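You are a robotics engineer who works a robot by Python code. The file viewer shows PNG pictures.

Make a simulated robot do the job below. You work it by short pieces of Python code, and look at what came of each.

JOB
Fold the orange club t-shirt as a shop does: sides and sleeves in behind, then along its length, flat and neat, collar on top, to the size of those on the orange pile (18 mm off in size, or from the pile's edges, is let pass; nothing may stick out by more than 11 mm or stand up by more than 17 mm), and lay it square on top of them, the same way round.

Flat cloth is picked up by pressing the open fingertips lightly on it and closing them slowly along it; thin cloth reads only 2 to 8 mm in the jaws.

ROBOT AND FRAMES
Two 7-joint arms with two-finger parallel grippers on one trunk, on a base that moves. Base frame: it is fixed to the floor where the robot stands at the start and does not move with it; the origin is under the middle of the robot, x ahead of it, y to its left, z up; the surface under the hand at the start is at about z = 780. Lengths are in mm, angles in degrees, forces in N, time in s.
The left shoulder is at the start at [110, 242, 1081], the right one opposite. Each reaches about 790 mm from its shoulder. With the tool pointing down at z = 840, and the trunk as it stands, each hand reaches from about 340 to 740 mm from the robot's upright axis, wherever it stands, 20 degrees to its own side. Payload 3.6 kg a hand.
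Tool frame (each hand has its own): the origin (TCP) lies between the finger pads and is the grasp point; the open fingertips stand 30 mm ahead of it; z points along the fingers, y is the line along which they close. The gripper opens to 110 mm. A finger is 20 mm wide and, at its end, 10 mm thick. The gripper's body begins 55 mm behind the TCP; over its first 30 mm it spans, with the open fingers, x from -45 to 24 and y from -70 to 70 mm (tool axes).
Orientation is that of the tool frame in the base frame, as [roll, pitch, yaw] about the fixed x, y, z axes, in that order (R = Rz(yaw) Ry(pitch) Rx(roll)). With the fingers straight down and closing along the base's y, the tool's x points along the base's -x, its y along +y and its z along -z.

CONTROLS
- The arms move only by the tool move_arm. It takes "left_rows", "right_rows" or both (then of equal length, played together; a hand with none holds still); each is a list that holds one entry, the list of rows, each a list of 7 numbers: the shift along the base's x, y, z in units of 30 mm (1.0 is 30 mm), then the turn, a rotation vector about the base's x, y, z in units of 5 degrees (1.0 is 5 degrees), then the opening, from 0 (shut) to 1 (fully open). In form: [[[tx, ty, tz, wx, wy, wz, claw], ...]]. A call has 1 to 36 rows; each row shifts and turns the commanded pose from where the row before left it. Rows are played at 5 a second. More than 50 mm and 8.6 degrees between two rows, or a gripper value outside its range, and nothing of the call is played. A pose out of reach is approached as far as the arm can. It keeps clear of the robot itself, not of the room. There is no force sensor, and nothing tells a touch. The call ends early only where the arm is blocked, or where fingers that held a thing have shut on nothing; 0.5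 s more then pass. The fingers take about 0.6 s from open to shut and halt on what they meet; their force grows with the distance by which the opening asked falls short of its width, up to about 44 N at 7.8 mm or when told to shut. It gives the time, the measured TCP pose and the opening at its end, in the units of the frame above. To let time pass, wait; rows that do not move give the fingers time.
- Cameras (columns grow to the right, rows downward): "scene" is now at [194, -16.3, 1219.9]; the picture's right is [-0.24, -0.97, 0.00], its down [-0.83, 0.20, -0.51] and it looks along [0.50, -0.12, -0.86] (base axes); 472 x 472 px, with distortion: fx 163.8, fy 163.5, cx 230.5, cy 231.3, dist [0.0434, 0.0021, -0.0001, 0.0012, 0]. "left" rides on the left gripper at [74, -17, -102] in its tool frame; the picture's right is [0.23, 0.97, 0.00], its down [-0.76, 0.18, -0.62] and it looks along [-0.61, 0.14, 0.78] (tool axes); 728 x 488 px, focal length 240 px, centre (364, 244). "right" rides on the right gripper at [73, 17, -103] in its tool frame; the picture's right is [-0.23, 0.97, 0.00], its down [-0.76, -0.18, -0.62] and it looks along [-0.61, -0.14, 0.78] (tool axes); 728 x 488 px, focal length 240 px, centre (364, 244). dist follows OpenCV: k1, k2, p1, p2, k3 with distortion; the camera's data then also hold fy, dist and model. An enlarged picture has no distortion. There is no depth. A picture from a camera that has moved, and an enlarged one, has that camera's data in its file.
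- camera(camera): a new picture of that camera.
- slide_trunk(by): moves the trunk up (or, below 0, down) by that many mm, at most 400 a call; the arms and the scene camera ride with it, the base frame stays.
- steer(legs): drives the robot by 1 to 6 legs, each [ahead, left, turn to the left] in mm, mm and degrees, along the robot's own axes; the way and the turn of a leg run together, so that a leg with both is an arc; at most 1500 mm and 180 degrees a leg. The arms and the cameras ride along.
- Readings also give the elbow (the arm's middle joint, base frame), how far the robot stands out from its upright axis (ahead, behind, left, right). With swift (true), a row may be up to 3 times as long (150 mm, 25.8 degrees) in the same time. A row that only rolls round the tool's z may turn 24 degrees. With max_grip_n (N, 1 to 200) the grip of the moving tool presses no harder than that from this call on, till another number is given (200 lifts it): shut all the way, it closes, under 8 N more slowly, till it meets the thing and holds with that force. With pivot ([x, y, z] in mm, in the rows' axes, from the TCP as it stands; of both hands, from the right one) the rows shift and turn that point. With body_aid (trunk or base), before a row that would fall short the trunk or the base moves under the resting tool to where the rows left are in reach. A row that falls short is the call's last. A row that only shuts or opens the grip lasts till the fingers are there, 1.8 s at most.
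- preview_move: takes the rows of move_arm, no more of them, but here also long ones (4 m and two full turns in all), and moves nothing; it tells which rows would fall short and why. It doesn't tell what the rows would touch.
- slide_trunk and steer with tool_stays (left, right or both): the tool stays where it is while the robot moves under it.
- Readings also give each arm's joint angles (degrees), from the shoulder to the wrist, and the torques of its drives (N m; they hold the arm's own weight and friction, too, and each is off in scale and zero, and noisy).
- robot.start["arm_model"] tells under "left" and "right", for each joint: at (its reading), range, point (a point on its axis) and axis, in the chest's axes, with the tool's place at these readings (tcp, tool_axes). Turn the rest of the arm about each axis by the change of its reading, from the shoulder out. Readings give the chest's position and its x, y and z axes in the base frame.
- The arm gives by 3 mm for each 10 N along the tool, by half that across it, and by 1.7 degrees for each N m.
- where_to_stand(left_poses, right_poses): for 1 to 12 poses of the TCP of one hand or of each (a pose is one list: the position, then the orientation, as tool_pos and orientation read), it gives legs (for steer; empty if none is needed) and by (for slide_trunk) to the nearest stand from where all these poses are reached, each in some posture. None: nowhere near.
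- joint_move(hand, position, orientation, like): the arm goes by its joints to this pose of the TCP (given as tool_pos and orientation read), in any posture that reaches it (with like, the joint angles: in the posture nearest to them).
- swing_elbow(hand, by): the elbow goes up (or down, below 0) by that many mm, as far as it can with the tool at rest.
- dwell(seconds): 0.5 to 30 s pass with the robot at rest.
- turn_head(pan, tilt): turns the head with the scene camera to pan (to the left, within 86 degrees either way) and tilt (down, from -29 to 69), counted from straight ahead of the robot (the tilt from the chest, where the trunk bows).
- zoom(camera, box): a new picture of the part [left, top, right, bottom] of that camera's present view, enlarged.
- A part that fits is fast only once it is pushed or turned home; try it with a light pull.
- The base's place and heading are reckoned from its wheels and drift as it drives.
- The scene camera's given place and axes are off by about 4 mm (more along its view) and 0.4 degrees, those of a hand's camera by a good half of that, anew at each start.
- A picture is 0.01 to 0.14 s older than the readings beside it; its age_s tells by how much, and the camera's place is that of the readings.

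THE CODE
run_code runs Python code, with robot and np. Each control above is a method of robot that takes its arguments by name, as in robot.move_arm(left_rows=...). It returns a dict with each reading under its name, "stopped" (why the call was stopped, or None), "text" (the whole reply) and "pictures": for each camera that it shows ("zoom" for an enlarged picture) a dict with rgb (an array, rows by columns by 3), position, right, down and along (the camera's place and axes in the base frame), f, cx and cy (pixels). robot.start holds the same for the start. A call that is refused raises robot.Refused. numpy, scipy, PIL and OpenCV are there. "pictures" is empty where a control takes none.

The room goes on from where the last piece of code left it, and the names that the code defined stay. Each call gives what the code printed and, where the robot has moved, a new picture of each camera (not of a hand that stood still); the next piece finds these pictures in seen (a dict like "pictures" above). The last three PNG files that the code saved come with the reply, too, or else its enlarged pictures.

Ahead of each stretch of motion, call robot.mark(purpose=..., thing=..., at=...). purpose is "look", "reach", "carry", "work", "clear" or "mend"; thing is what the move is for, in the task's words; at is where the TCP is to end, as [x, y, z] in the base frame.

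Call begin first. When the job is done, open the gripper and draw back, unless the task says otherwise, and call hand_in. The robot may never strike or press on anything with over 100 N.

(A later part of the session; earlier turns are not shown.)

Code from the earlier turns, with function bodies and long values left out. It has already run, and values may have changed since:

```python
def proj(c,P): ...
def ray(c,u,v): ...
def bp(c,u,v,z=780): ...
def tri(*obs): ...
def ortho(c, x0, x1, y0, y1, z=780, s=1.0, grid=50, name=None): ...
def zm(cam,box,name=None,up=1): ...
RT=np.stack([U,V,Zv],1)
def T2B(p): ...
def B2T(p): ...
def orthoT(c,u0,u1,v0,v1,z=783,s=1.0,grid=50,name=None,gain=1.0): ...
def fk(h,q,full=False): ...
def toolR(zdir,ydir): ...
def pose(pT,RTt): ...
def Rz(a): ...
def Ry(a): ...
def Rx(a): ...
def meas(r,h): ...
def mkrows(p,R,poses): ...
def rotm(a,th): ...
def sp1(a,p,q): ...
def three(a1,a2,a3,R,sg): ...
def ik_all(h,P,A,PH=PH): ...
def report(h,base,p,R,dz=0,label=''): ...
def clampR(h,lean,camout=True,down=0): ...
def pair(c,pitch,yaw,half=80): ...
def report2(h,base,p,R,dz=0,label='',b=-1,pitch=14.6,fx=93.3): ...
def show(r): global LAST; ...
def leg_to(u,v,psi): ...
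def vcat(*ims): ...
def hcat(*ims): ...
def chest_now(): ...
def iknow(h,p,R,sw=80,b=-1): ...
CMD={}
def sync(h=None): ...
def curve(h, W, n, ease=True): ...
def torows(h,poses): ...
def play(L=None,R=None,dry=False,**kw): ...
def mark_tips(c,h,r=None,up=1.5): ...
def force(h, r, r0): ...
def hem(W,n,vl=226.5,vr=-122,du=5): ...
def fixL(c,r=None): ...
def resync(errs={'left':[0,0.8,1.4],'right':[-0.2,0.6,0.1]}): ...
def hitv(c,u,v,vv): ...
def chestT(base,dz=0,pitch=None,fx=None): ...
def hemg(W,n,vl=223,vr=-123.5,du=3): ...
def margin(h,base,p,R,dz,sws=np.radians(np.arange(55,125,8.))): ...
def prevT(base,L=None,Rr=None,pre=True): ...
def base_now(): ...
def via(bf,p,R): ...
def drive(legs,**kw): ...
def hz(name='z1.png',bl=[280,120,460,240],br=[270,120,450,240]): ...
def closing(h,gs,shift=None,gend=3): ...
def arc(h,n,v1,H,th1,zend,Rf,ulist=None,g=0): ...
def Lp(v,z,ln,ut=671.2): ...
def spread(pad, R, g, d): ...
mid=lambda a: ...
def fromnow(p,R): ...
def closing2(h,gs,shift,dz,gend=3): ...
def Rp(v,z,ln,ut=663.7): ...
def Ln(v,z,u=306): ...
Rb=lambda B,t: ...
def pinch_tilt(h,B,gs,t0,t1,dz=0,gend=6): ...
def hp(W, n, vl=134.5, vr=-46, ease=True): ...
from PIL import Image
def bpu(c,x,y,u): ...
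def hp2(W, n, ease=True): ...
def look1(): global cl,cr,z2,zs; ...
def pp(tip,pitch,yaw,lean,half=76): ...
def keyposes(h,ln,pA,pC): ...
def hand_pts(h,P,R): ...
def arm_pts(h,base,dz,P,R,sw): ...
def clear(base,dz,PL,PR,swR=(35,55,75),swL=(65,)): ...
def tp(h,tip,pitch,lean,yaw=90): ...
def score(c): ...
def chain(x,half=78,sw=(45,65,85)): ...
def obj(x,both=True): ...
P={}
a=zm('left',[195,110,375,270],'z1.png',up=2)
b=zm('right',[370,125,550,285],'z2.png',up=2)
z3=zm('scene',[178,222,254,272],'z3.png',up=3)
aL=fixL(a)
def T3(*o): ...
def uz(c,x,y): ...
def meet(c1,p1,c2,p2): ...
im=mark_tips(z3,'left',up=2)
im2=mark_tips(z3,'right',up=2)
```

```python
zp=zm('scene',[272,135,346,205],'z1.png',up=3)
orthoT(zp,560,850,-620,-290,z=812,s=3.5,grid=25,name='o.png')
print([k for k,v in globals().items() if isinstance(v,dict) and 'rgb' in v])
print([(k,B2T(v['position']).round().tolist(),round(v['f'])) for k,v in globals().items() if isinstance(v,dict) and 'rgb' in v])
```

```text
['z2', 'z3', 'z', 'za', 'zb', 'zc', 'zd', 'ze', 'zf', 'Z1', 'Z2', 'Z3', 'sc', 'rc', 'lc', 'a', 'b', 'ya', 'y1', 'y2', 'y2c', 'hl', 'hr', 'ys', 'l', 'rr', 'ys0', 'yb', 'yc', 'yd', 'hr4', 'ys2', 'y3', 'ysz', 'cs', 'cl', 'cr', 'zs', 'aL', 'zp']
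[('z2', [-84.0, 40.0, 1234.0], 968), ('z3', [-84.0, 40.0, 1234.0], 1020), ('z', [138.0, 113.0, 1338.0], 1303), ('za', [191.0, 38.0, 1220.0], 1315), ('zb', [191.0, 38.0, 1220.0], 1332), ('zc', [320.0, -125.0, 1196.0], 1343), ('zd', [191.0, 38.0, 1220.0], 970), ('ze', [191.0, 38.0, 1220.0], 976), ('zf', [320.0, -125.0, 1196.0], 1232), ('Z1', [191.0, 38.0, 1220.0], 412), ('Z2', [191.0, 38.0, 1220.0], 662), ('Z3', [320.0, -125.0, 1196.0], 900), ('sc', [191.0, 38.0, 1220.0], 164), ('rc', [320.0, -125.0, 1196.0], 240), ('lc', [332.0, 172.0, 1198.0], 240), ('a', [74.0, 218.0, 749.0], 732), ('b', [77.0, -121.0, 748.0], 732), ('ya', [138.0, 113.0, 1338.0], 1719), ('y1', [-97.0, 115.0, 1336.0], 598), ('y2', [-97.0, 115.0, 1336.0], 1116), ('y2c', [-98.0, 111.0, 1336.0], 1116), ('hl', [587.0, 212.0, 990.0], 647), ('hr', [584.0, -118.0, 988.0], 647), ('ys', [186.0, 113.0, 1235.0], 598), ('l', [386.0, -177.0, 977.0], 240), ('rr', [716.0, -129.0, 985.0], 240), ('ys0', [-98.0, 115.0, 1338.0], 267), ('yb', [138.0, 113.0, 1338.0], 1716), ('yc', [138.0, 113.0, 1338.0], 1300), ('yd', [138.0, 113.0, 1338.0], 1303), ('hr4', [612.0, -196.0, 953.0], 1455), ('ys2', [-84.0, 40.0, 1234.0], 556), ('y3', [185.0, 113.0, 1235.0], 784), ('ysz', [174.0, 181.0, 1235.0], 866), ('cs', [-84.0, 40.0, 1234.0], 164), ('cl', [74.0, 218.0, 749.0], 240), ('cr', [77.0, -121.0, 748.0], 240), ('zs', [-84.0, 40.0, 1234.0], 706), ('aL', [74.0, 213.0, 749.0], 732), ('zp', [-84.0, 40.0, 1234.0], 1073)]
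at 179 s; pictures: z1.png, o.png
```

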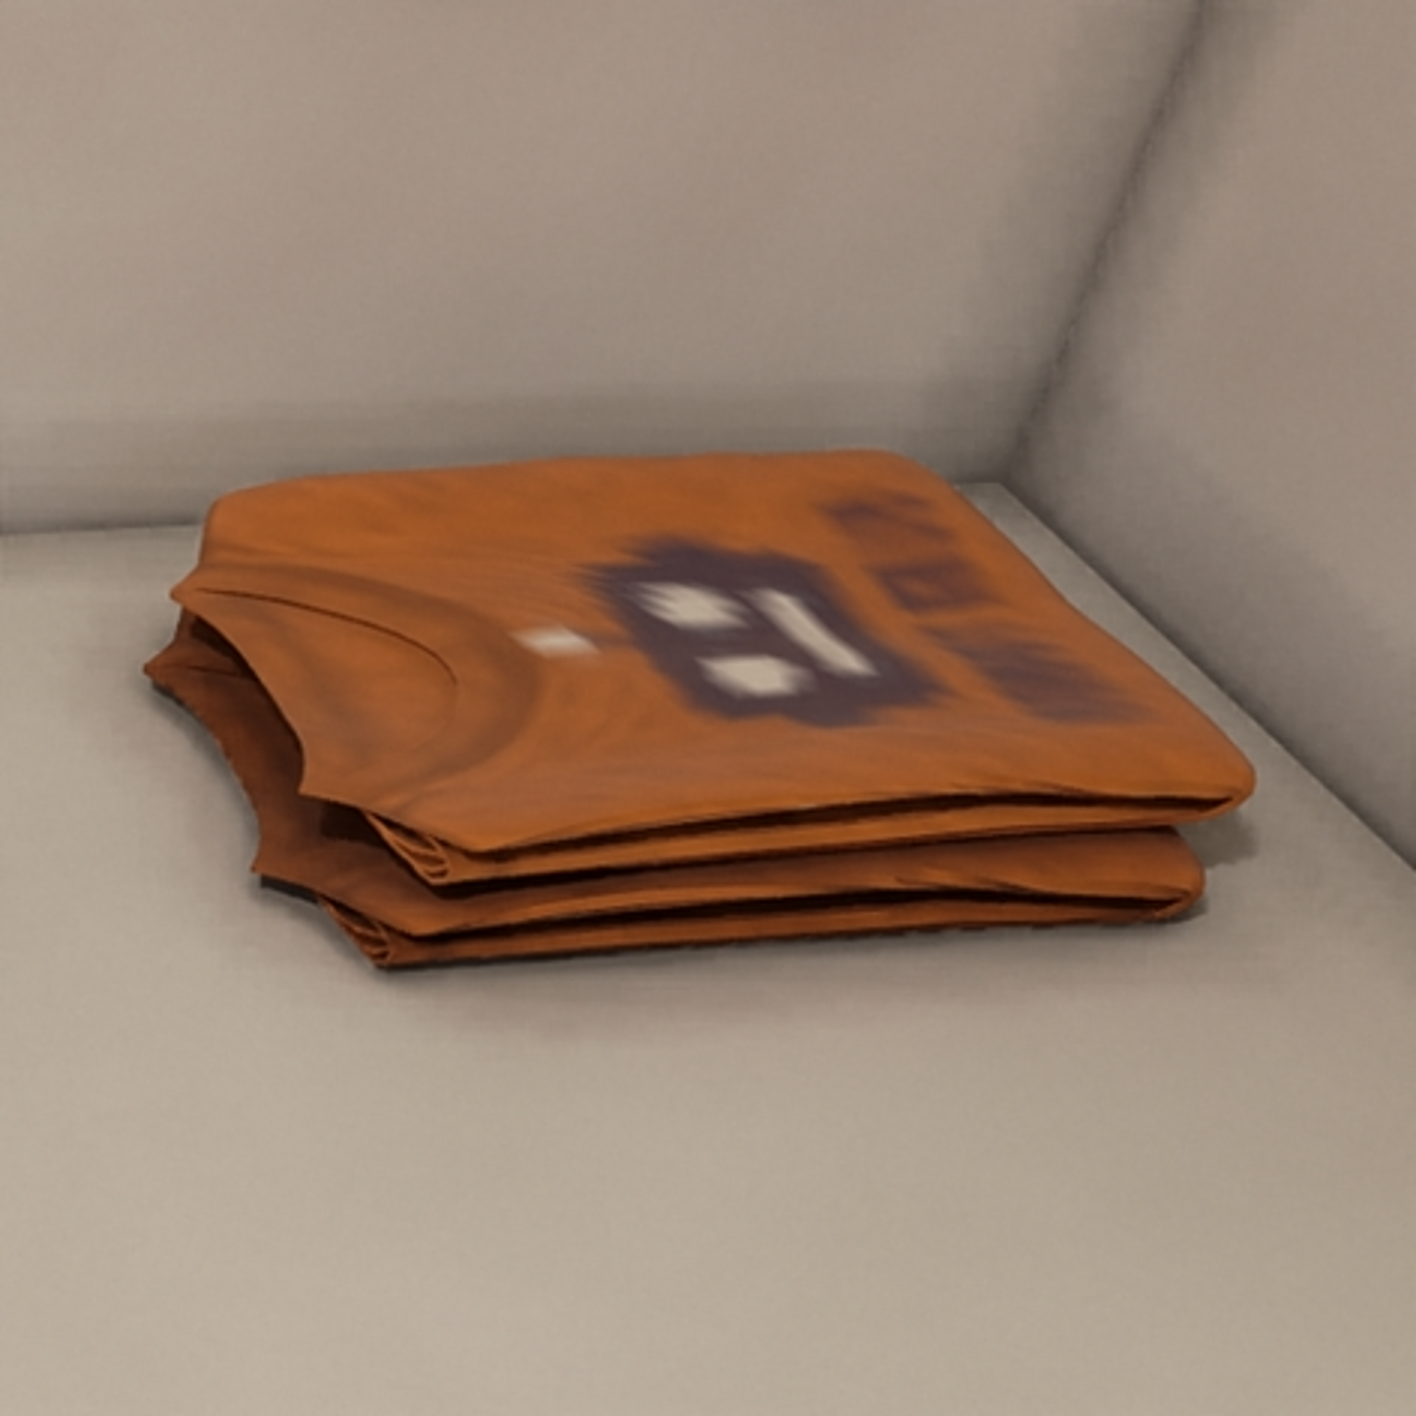

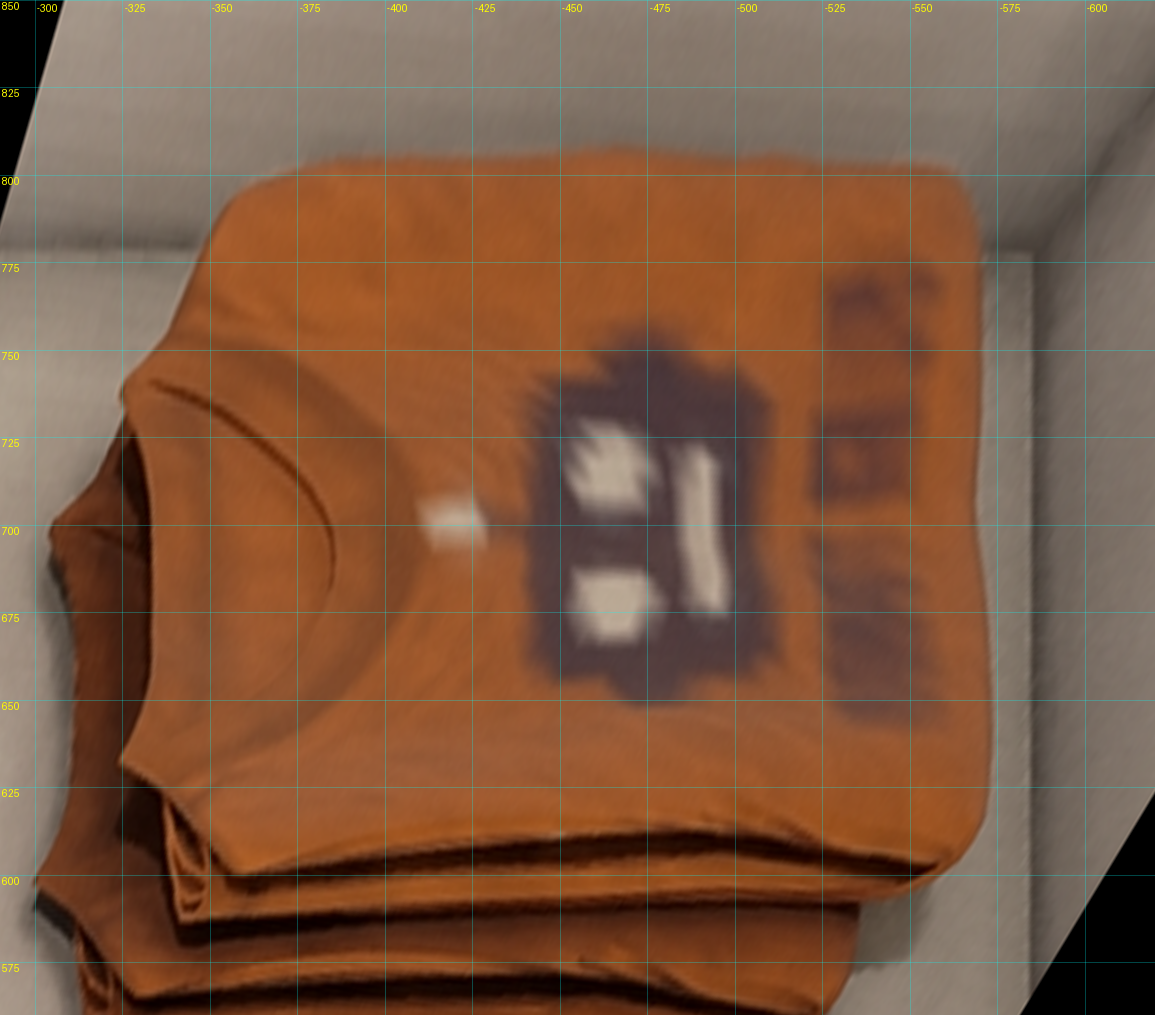

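```python
b0=base_now()
def cp(h,tip,lean,down):
    R=clampR(h,lean,True,down);return np.array(tip,float)-30*R[:,2],R
for base in (b0,(-290,50,-10),(-290,120,-10),(-290,150,-20),(-340,100,-10),(-380,50,0)):
  for lL,lR in ((17,30),(22,28)):
    for down in (-22,0):
        c=clear(base,0,cp('left',(246,127,775),lL,down),cp('right',(246,-27,775),lR,down),(45,65,85))
        print(np.round(base),lL,lR,down,None if c is None else (c[0].T[[0,3]].round().astype(int).tolist(),round(c[1]),round(c[2]),round(c[3])))
for px in [(880,525),(760,525),(690,555),(625,610),(590,700),(620,830),(725,340),(600,350),(480,440),(381,535)]:
    print('L',px,bpu(aL,px[0]/2,px[1]/2,222),bpu(aL,px[0]/2,px[1]/2,235))
for px in [(445,385),(520,450),(600,540),(685,690),(770,378),(660,400),(625,480),(810,520),(888,733)]:
    print('R',px,bpu(b,px[0]/2,px[1]/2,220),bpu(b,px[0]/2,px[1]/2,235))
```

```text
[-290.   51.   -0.] 17 30 -22 ([[-2, -2, -2], [21, 24, -2]], 458, 529, 53)
[-290.   51.   -0.] 17 30 0 ([[-2, -2, -2], [25, 25, -5]], 385, 474, 59)
[-290.   51.   -0.] 22 28 -22 ([[20, 20, 20], [22, 25, 4]], 455, 525, 55)
[-290.   51.   -0.] 22 28 0 ([[20, 20, 20], [26, 29, 2]], 384, 468, 61)
[-290   50  -10] 17 30 -22 ([[-2, -2, -2], [11, 13, 12]], 436, 558, 61)
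[-290   50  -10] 17 30 0 ([[-2, -2, -2], [16, 19, 18]], 360, 505, 67)
[-290   50  -10] 22 28 -22 ([[20, 20, 20], [12, 14, 14]], 433, 554, 63)
[-290   50  -10] 22 28 0 ([[20, 20, 20], [17, 20, 20]], 360, 499, 69)
[-290  120  -10] 17 30 -22 ([[-2, -2, -2], [22, 26, 23]], 453, 525, 52)
[-290  120  -10] 17 30 0 ([[-2, -2, -2], [27, 31, 23]], 381, 468, 57)
[-290  120  -10] 22 28 -22 ([[20, 20, 20], [24, 27, 26]], 448, 522, 54)
[-290  120  -10] 22 28 0 ([[20, 20, 20], [28, 32, 26]], 378, 463, 60)
[-290  150  -20] 17 30 -22 ([[-2, -2, -2], [16, 19, 19]], 440, 543, 56)
[-290  150  -20] 17 30 0 ([[-2, -2, -2], [22, 25, 25]], 367, 487, 61)
[-290  150  -20] 22 28 -22 ([[20, 20, 20], [18, 21, 20]], 434, 540, 59)
[-290  150  -20] 22 28 0 ([[20, 20, 20], [23, 26, 26]], 362, 482, 64)
[-340  100  -10] 17 30 -22 ([[-2, -2, -2], [14, 16, 17]], 471, 563, 53)
[-340  100  -10] 17 30 0 ([[-2, -2, -2], [20, 23, 24]], 400, 509, 59)
[-340  100  -10] 22 28 -22 ([[20, 20, 20], [15, 18, 18]], 467, 559, 55)
[-340  100  -10] 22 28 0 ([[20, 20, 20], [21, 25, 26]], 398, 503, 61)
[-380   50    0] 17 30 -22 ([[-2, -2, -2], [13, 16, 16]], 510, 576, 46)
[-380   50    0] 17 30 0 ([[-2, -2, -2], [20, 24, 25]], 443, 523, 53)
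[-380   50    0] 22 28 -22 ([[20, 20, 20], [15, 18, 18]], 509, 572, 48)
[-380   50    0] 22 28 0 ([[20, 20, 20], [21, 26, 27]], 443, 518, 55)
L (880, 525) [222.  127.5 794.1] [235.  120.  798.1]
L (760, 525) [222.  127.6 780.6] [235.  120.  783.4]
L (690, 555) [222.  123.8 773.2] [235.  115.9 775.4]
L (625, 610) [222.  116.8 766.4] [235.  108.4 768. ]
L (590, 700) [222.  104.7 762.5] [235.   95.2 763.7]
L (620, 830) [222.   84.5 765.5] [235.   73.2 767. ]
L (725, 340) [222.  148.8 776.3] [235.  143.1 778.7]
L (600, 350) [222.  147.  764.5] [235.  141.2 765.9]
L (480, 440) [222.  137.1 753.2] [235.  130.4 753.6]
L (381, 535) [222.  126.4 743.6] [235.  118.8 743.2]
R (445, 385) [220.  -44.9 792.8] [235.  -36.9 797.5]
R (520, 450) [220.  -36.8 785.1] [235.  -27.9 789.1]
R (600, 540) [220.  -25.2 776.9] [235.  -15.1 780. ]
R (685, 690) [220.   -4.3 767.9] [235.   8. 770.]
R (770, 378) [220.  -45.1 759.8] [235.  -37.1 761.1]
R (660, 400) [220.  -42.8 770.3] [235.  -34.6 772.6]
R (625, 480) [220.  -33.1 774. ] [235.  -23.9 776.8]
R (810, 520) [220.  -28.5 755.4] [235.  -18.8 756.2]
R (888, 733) [ 2.200e+02 -1.000e-01  7.459e+02] [235.   12.6 745.8]
at 179 s; pictures: none, as the robot has not moved
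```

```python
ERR={'left':np.array([-0.3,3.2,1.0]),'right':np.array([-0.6,-0.3,0.1])}
def lowpad(h,pad,R,g):
    return (spread(np.array(pad,float)-ERR[h],R,g,[0,0,1]),R,g/110)
RL_=clampR('left',0,True,-24);RR_=clampR('right',0,True,-24)
robot.mark(purpose='mend',thing='orange club t-shirt (hem corners, to shorten the fold)',at=list(T2B([175,48,768]).round()))
r=play(L=curve('left',[lowpad('left',(197,130,775),RL_,48),lowpad('left',(208,119,755),RL_,54)],6),
       R=curve('right',[lowpad('right',(198,-35,780),RR_,48),lowpad('right',(207,-25,763),RR_,54)],6))
def look2():
    global aL,b,z3
    a=zm('left',[195,110,395,270]);b=zm('right',[350,125,550,285]);aL=fixL(a)
    Image.fromarray(a['rgb']).resize((1456,976),Image.BICUBIC).save('z1.png');Image.fromarray(b['rgb']).resize((1456,976),Image.BICUBIC).save('z2.png')
    z3=zm('scene',[175,200,255,280],'z3.png',up=2)
look2()
```

```text
t 180.1 stopped None
left T [169.5 119.2 767.5] z [0.91 0.   0.41] x [-0.  1. -0.] g 53.5 q [49.3, 20.6, -104.4, 91.2, -35.1, -126.5, 66.3] el [-11. 373. 830.]
right T [168.5 -24.4 775.5] z [ 0.91 -0.    0.41] x [-0. -1. -0.] g 53.5 q [39.3, 22.4, -90.0, 93.3, -54.6, -108.6, 54.3] el [ -58. -286.  810.]
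base T [-289.5   50.6] -0.5 chest [-199.5   49.2 1086.6] pitch -14.6 out [500.0, 320.0, 400.0, 400.0]
 err left [-0.4  3.4  1. ] [-0.2 -0.1  0.1] tq [8.5, -1.26, 3.93, 5.01, -0.8, -0.62, -0.06]
 err right [-0.7  0.3  0.1] [ 0.1 -0.  -0.1] tq [8.46, -0.34, 3.54, 5.29, -0.7, -0.56, -0.01]
at 180 s; pictures: scene, right, left, z1.png, z2.png, z3.png
```

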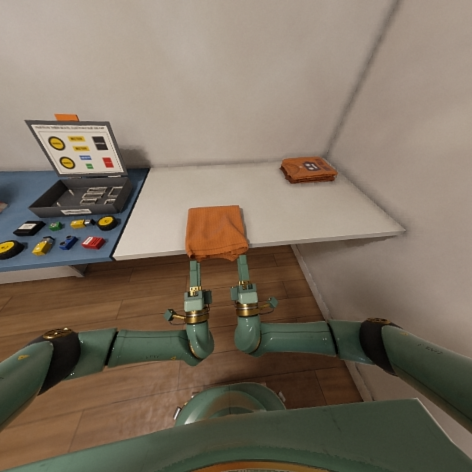

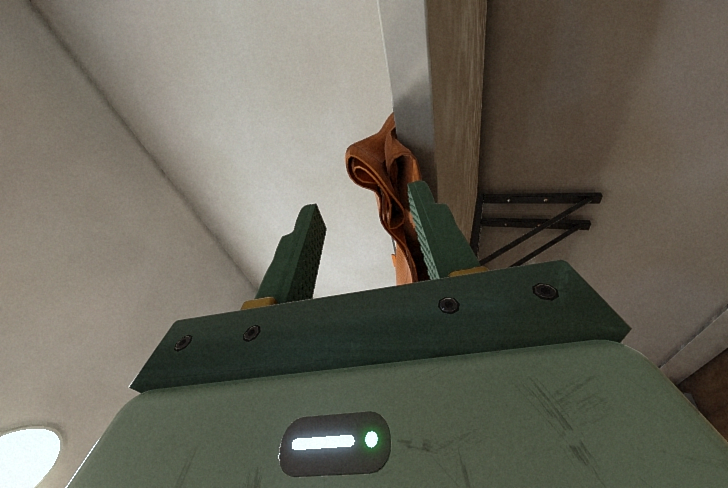

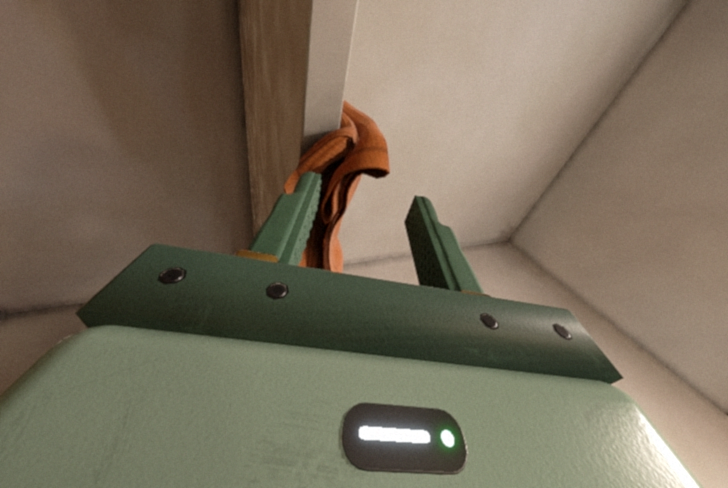

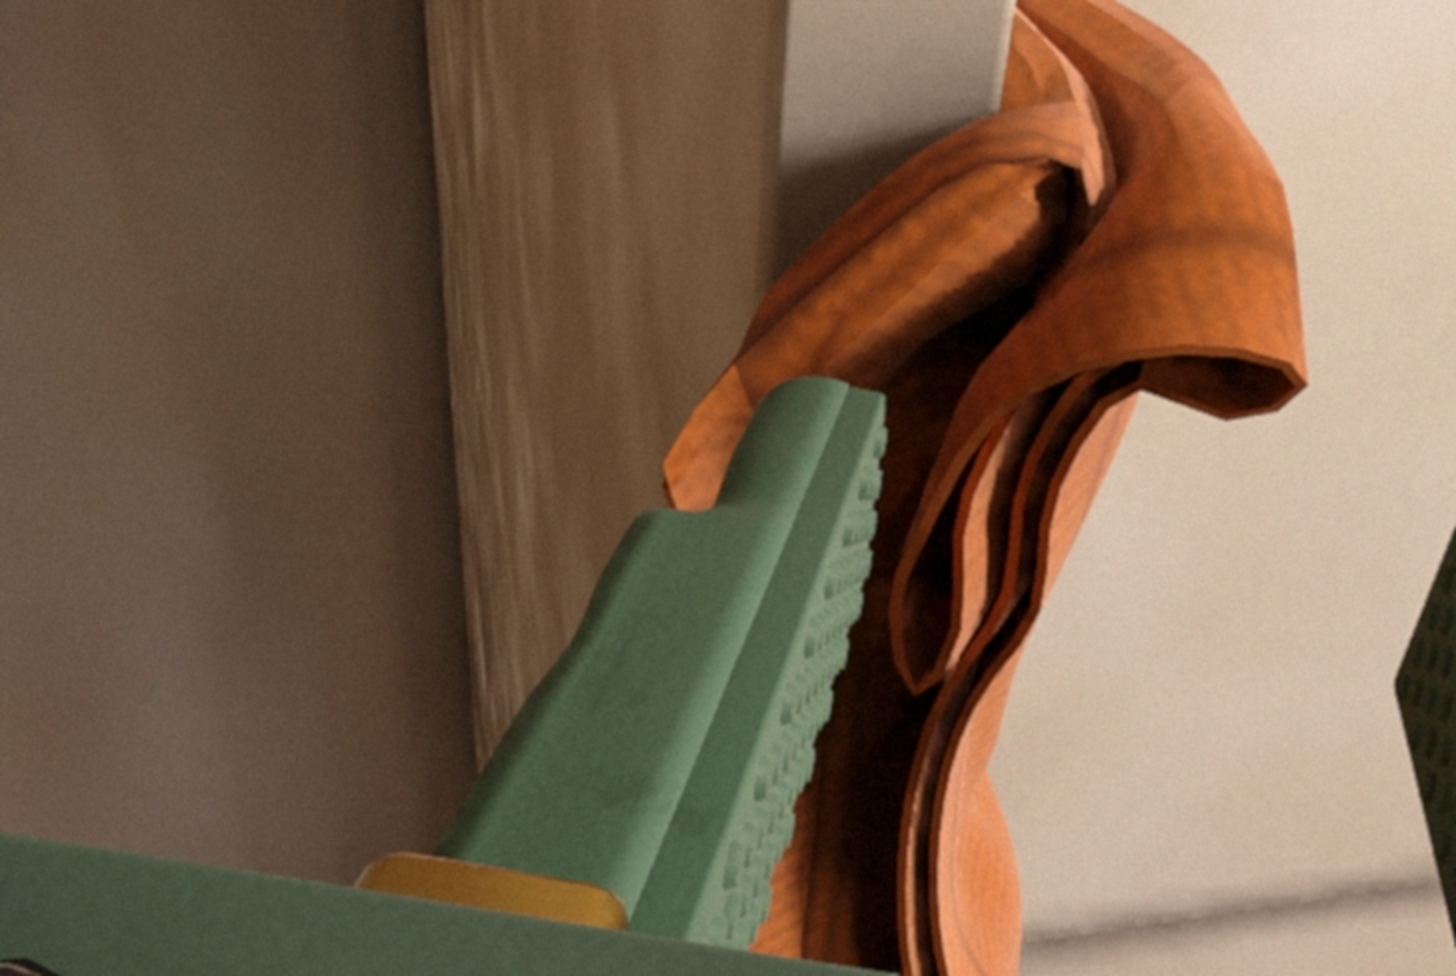

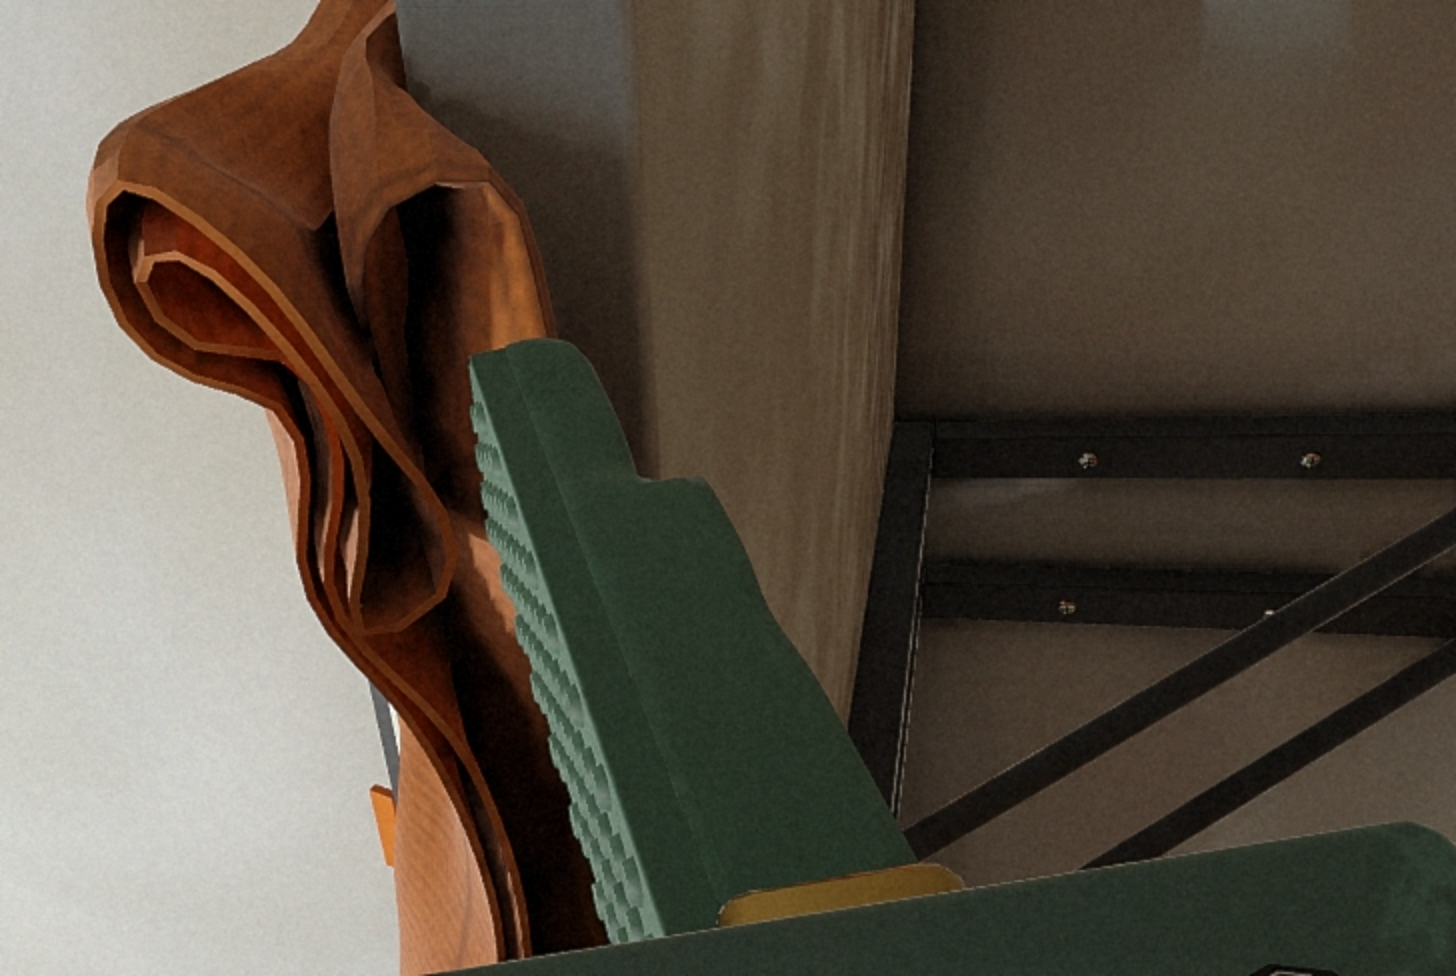

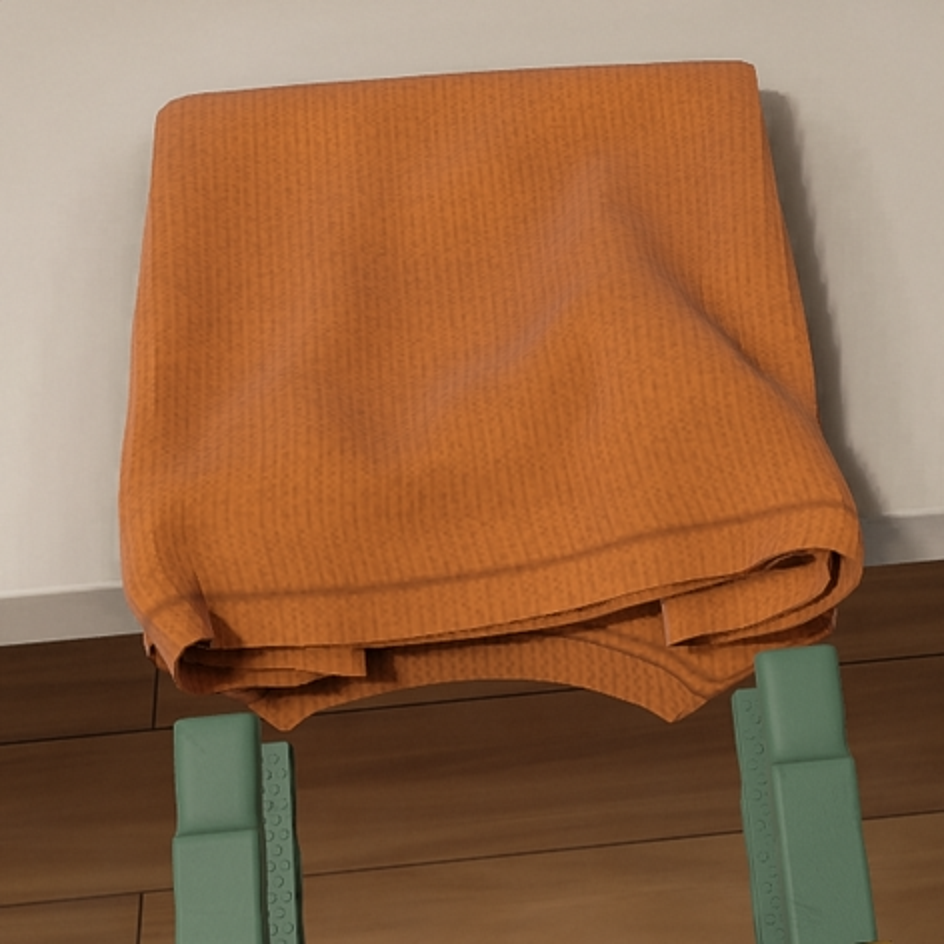

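```python
robot.mark(purpose='mend',thing='orange club t-shirt (hem corners, to shorten the fold)',at=list(T2B([207,48,793]).round()))
SL=[(217,759,24,54),(228,764,23,54),(236,769,19,53),(238,775,13,48),(239,780,7,40),(239,785,2,29),(239,789,0,18),(239,791,0,8)]
SR=[(215,767,24,54),(225,772,23,54),(232,776,19,53),(234,780,13,48),(235,784,7,40),(235,788,2,29),(235,790,0,18),(235,792,0,8)]
PL=[lowpad('left',(u,120,z),clampR('left',0,True,-t),g) for u,z,t,g in SL]
PR=[lowpad('right',(u,-25,z),clampR('right',0,True,-t),g) for u,z,t,g in SR]
PL+= [(PL[-1][0]-[0,0,1.5],PL[-1][1],0)]*2;PR+=[(PR[-1][0]-[0,0,1.5],PR[-1][1],0)]*2
r=play(L=PL,R=PR)
look2()
```

```text
t 182.6 stopped None
left T [208.9 120.6 794. ] z [ 1. -0.  0.] x [0. 1. 0.] g 4.6 q [57.8, 26.4, -99.8, 111.2, -12.3, -114.9, 47.7] el [ 20. 402. 866.]
right T [205.2 -25.  794.3] z [ 1. -0. -0.] x [-0. -1.  0.] g 4.1 q [44.6, 26.6, -85.1, 111.4, -27.3, -99.7, 32.7] el [ -36. -308.  831.]
base T [-289.5   50.6] -0.5 chest [-199.6   49.2 1086.8] pitch -14.6 out [530.0, 320.0, 420.0, 420.0]
 err left [-0.4  3.8  1.5] [ 0.2 -0.  -0.1] tq [9.13, -0.98, 5.37, 4.77, -1.02, -0.66, -0.03]
 err right [-0.4 -0.3 -0.1] [-0.1  0.1 -0. ] tq [9.44, -0.56, 4.28, 5.42, -0.92, -0.49, -0.01]
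at 183 s; pictures: scene, right, left, z1.png, z2.png, z3.png
```

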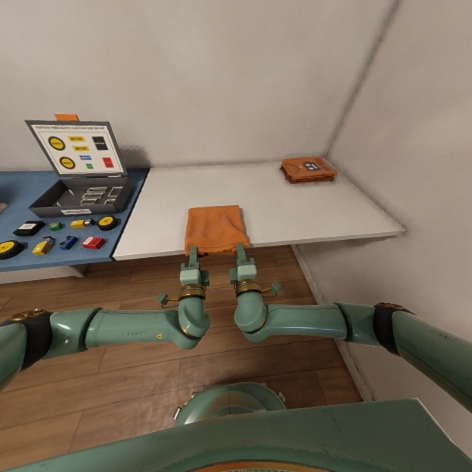

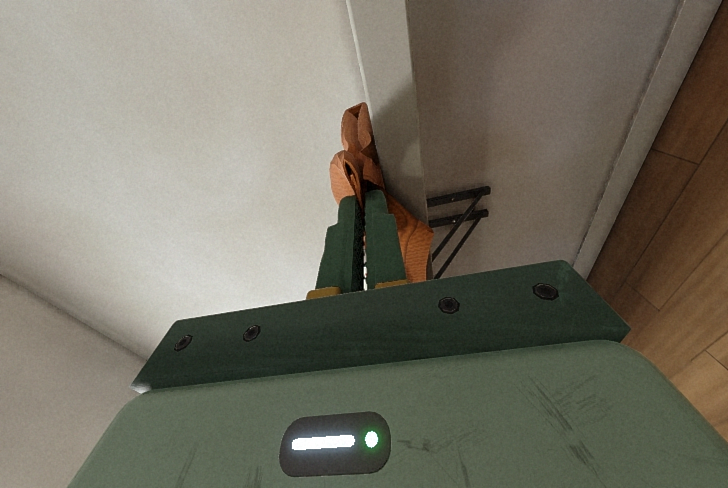

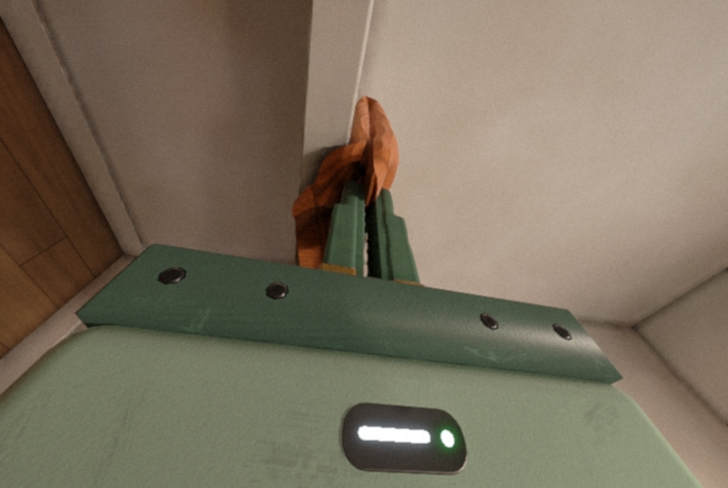

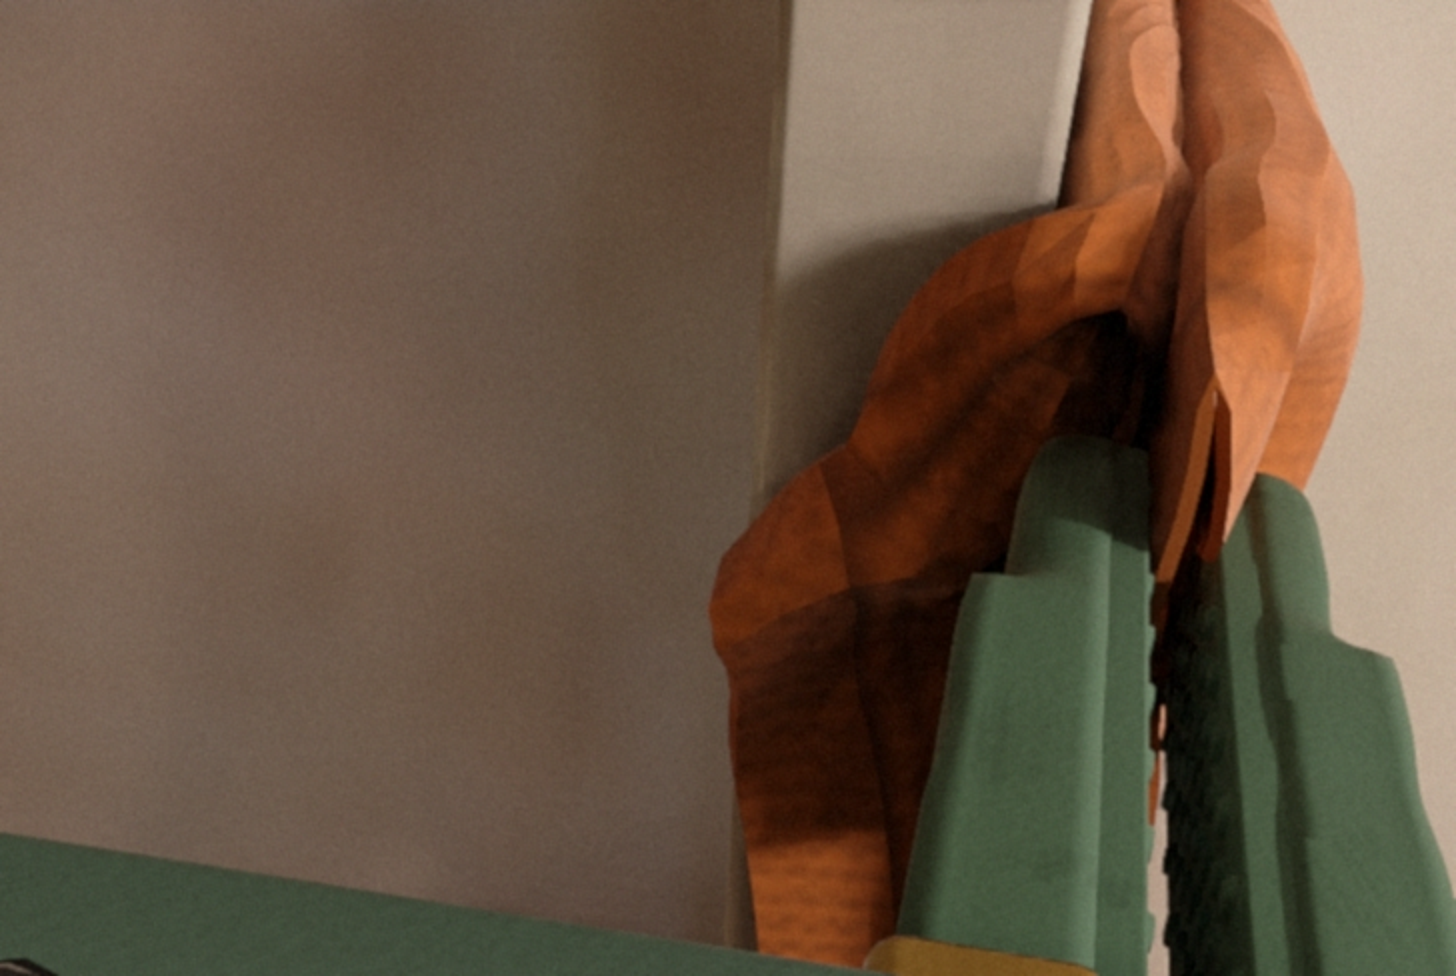

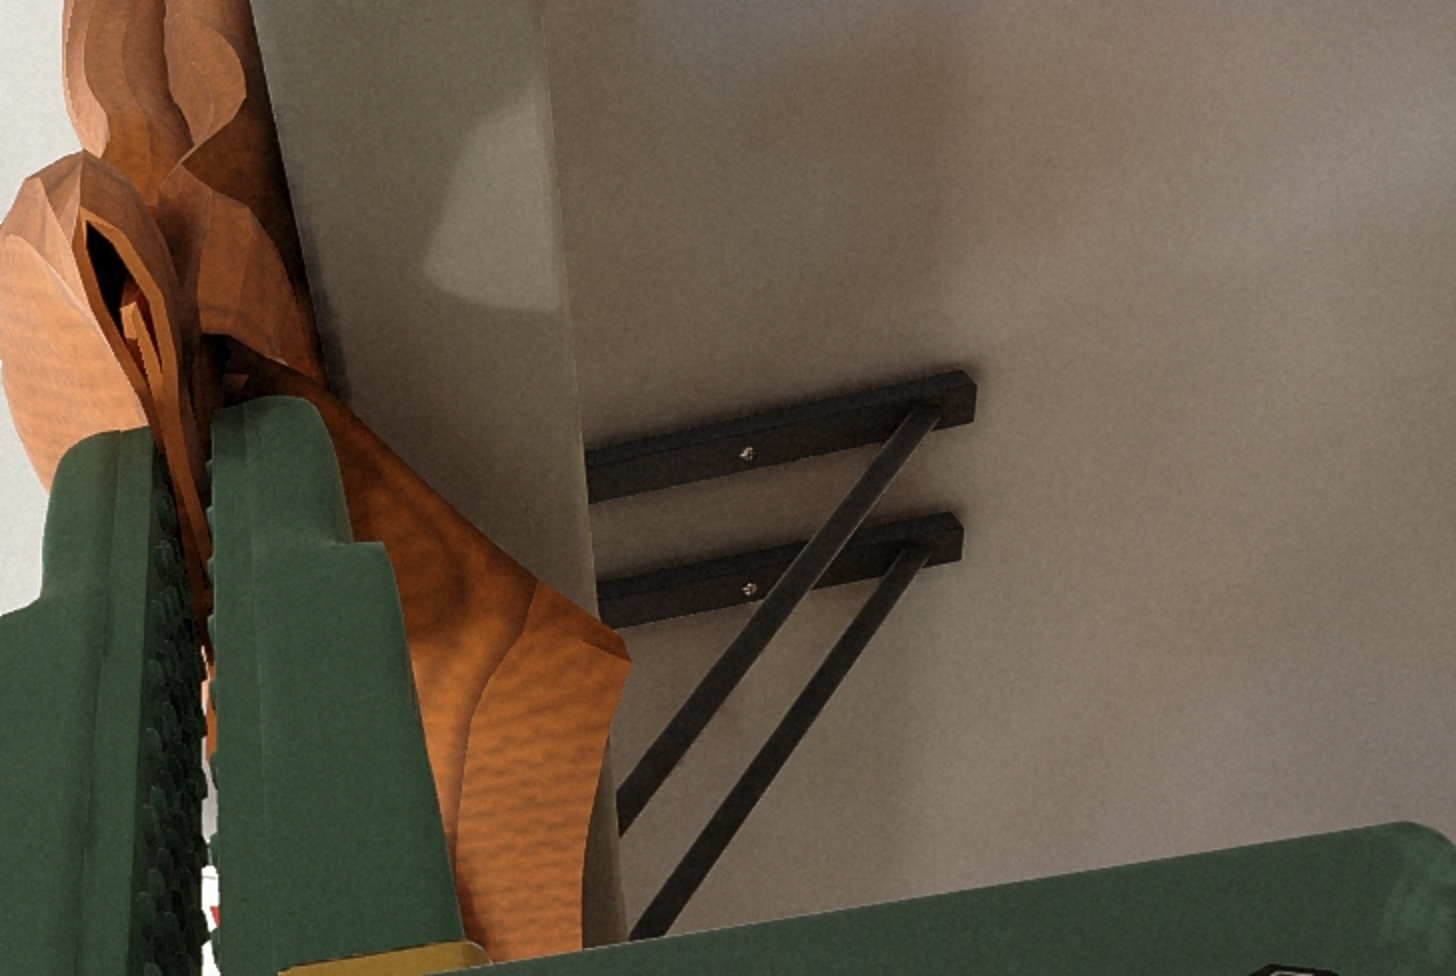

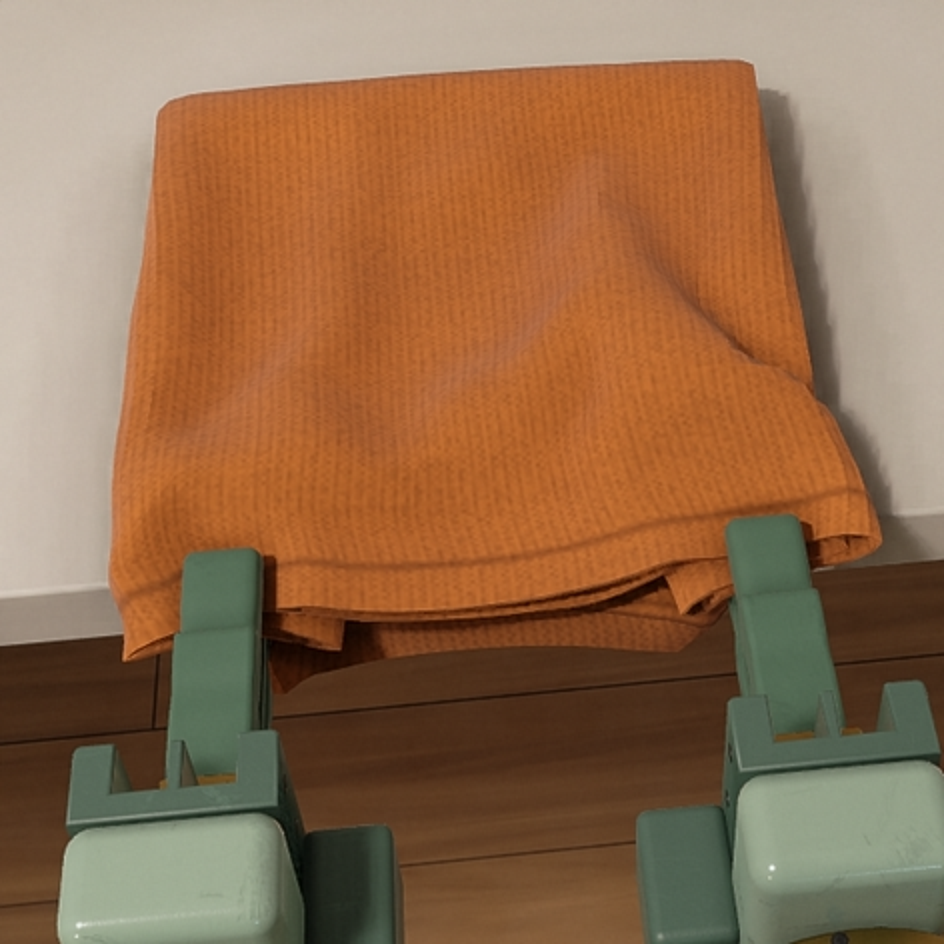

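```python
robot.mark(purpose='mend',thing='orange club t-shirt (draw the hem to size)',at=list(T2B([181,51,803]).round()))
pl,pr=CMD['left'][0].copy(),CMD['right'][0].copy()
r=play(L=curve('left',[(pl+[-10,1.5,18],CMD['left'][1],0),(pl+[-23,3,12],CMD['left'][1],0)],6),
       R=curve('right',[(pr+[-11,2,18],CMD['right'][1],0),(pr+[-26,4,12],CMD['right'][1],0)],6))
look2();orthoT(z3,170,520,-100,200,z=795,s=2.5,grid=25,name='o.png')
hcat(Image.fromarray(aL['rgb']),Image.fromarray(b['rgb'])).save('z1.png')
```

```text
t 184.2 stopped None
left T [186.5 123.3 805.9] z [ 1. -0.  0.] x [0. 1. 0.] g 4.6 q [56.5, 27.4, -100.2, 116.4, -11.7, -119.5, 47.0] el [ 13. 407. 862.]
right T [179.1 -21.1 806.6] z [ 1. -0. -0.] x [-0. -1.  0.] g 4.1 q [42.0, 26.6, -85.2, 116.5, -28.0, -103.4, 30.3] el [ -48. -308.  823.]
base T [-289.5   50.6] -0.5 chest [-199.2   49.2 1086.2] pitch -14.6 out [510.0, 320.0, 420.0, 420.0]
 err left [0.2 3.5 1.4] [ 0.2 -0.  -0.1] tq [8.42, -1.23, 5.01, 4.96, -1.03, -0.61, -0.03]
 err right [-0.5 -0.4  0.2] [-0.   0.1 -0. ] tq [7.75, 0.17, 3.7, 5.74, -1.02, -0.44, 0.0]
at 186 s; pictures: scene, right, left, z3.png, o.png, z1.png
```

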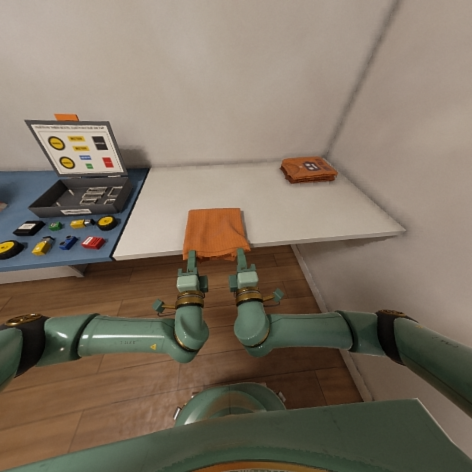

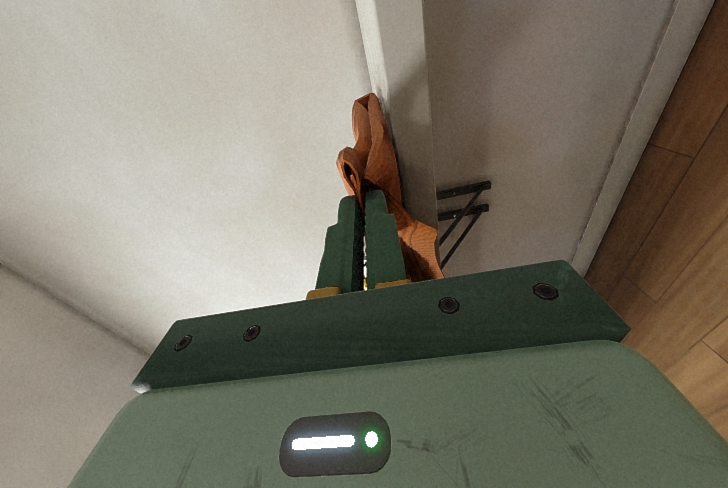

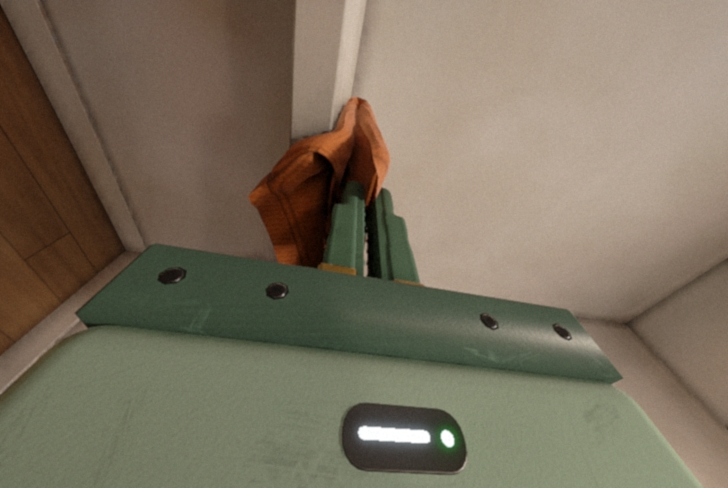

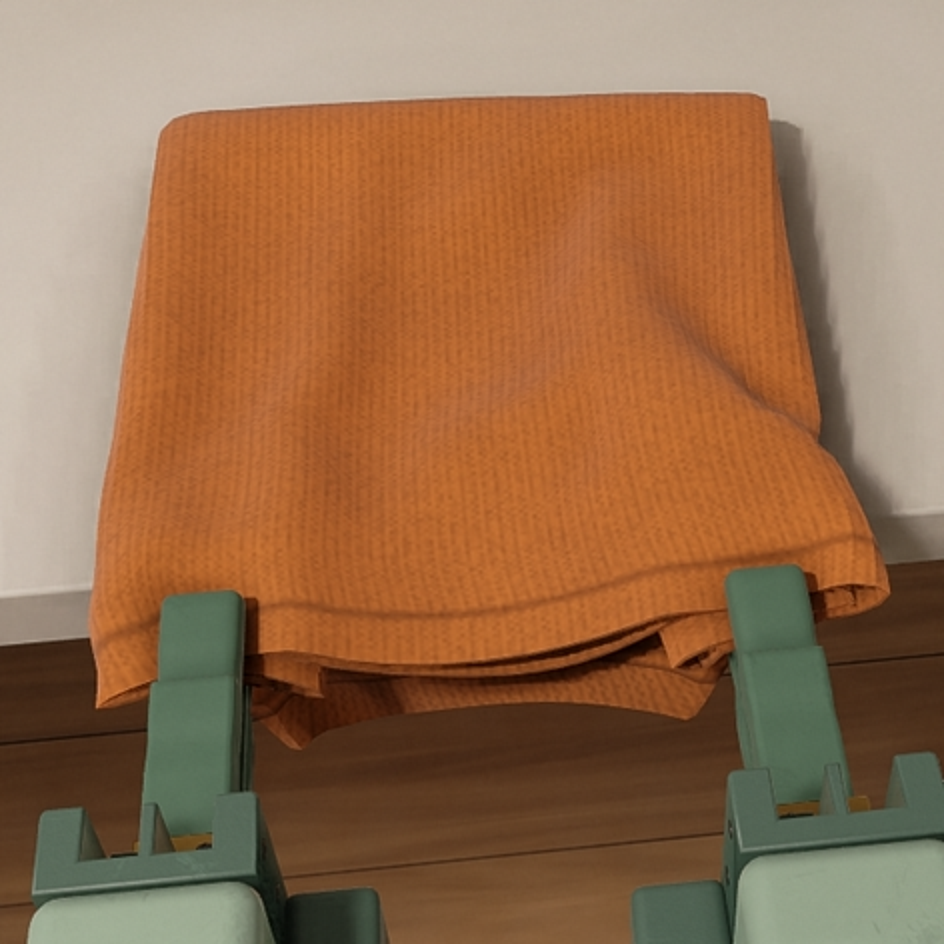

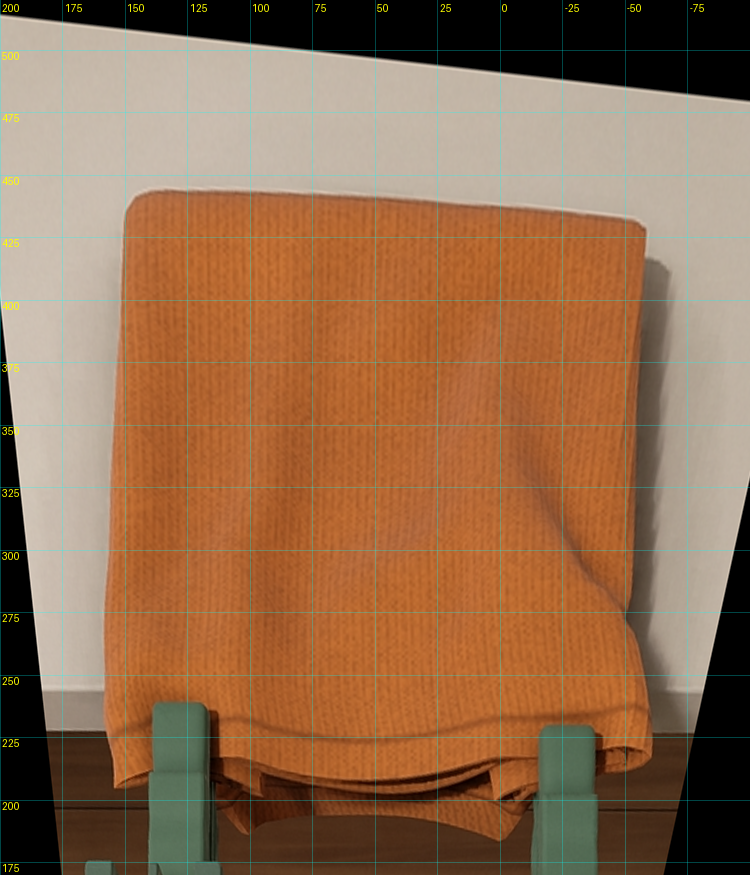

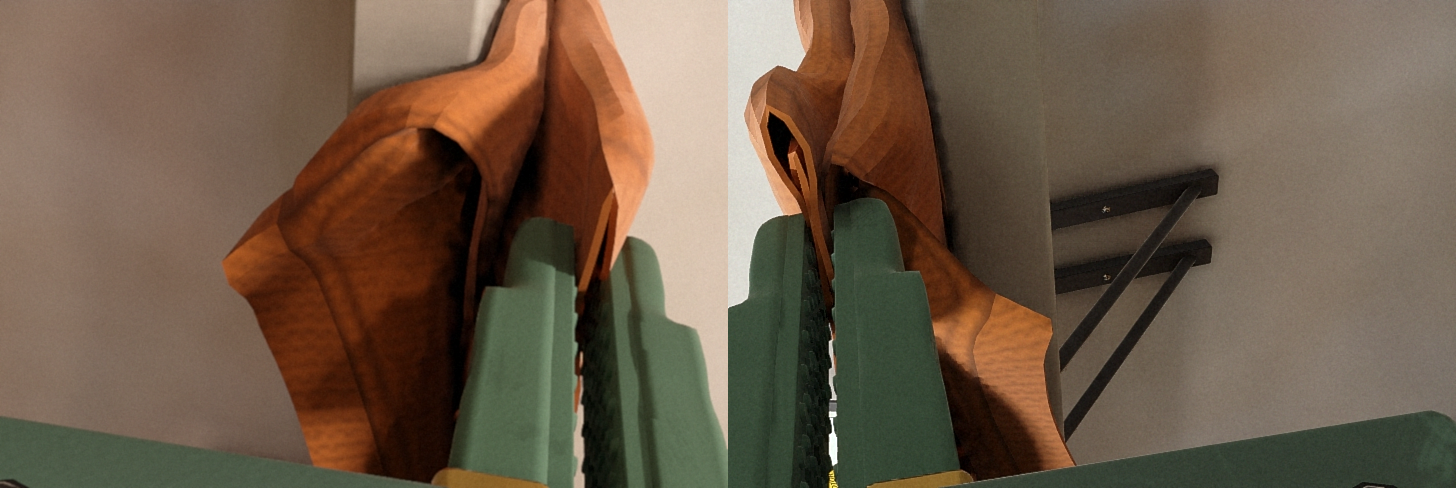

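```python
print('L collar tip',T3((aL,223,263),(z3,300/2,750/2)))
print('R collar tip',T3((b,1052-728,324),(z3,690/2,719/2)))
print('R collar seam',T3((b,996-728,295),(z3,713/2,690/2)))
print('L fold',T3((fixL(seen['left']),357,98),(z3,163/2,122/2)))
print('R fold',T3((seen['right'],369,93),(z3,767/2,99/2)))
zr=zm('right',[320,85,450,245],'z2.png',up=2)
zl=zm('left',[270,85,410,245],'z1.png',up=2)
```

```text
L collar tip (array([221.9, 108.4, 735. ]), array([1.2, 1.2]))
R collar tip (array([199.3,  -1.3, 765.1]), array([3., 3.]))
R collar seam (array([202.4,  -8.2, 774.9]), array([2.4, 2.4]))
L fold (array([443.2, 148. , 791.2]), array([2.2, 2.2]))
R fold (array([431.1, -56.8, 791.2]), array([3., 3.]))
at 191 s; pictures: z2.png, z1.png
```

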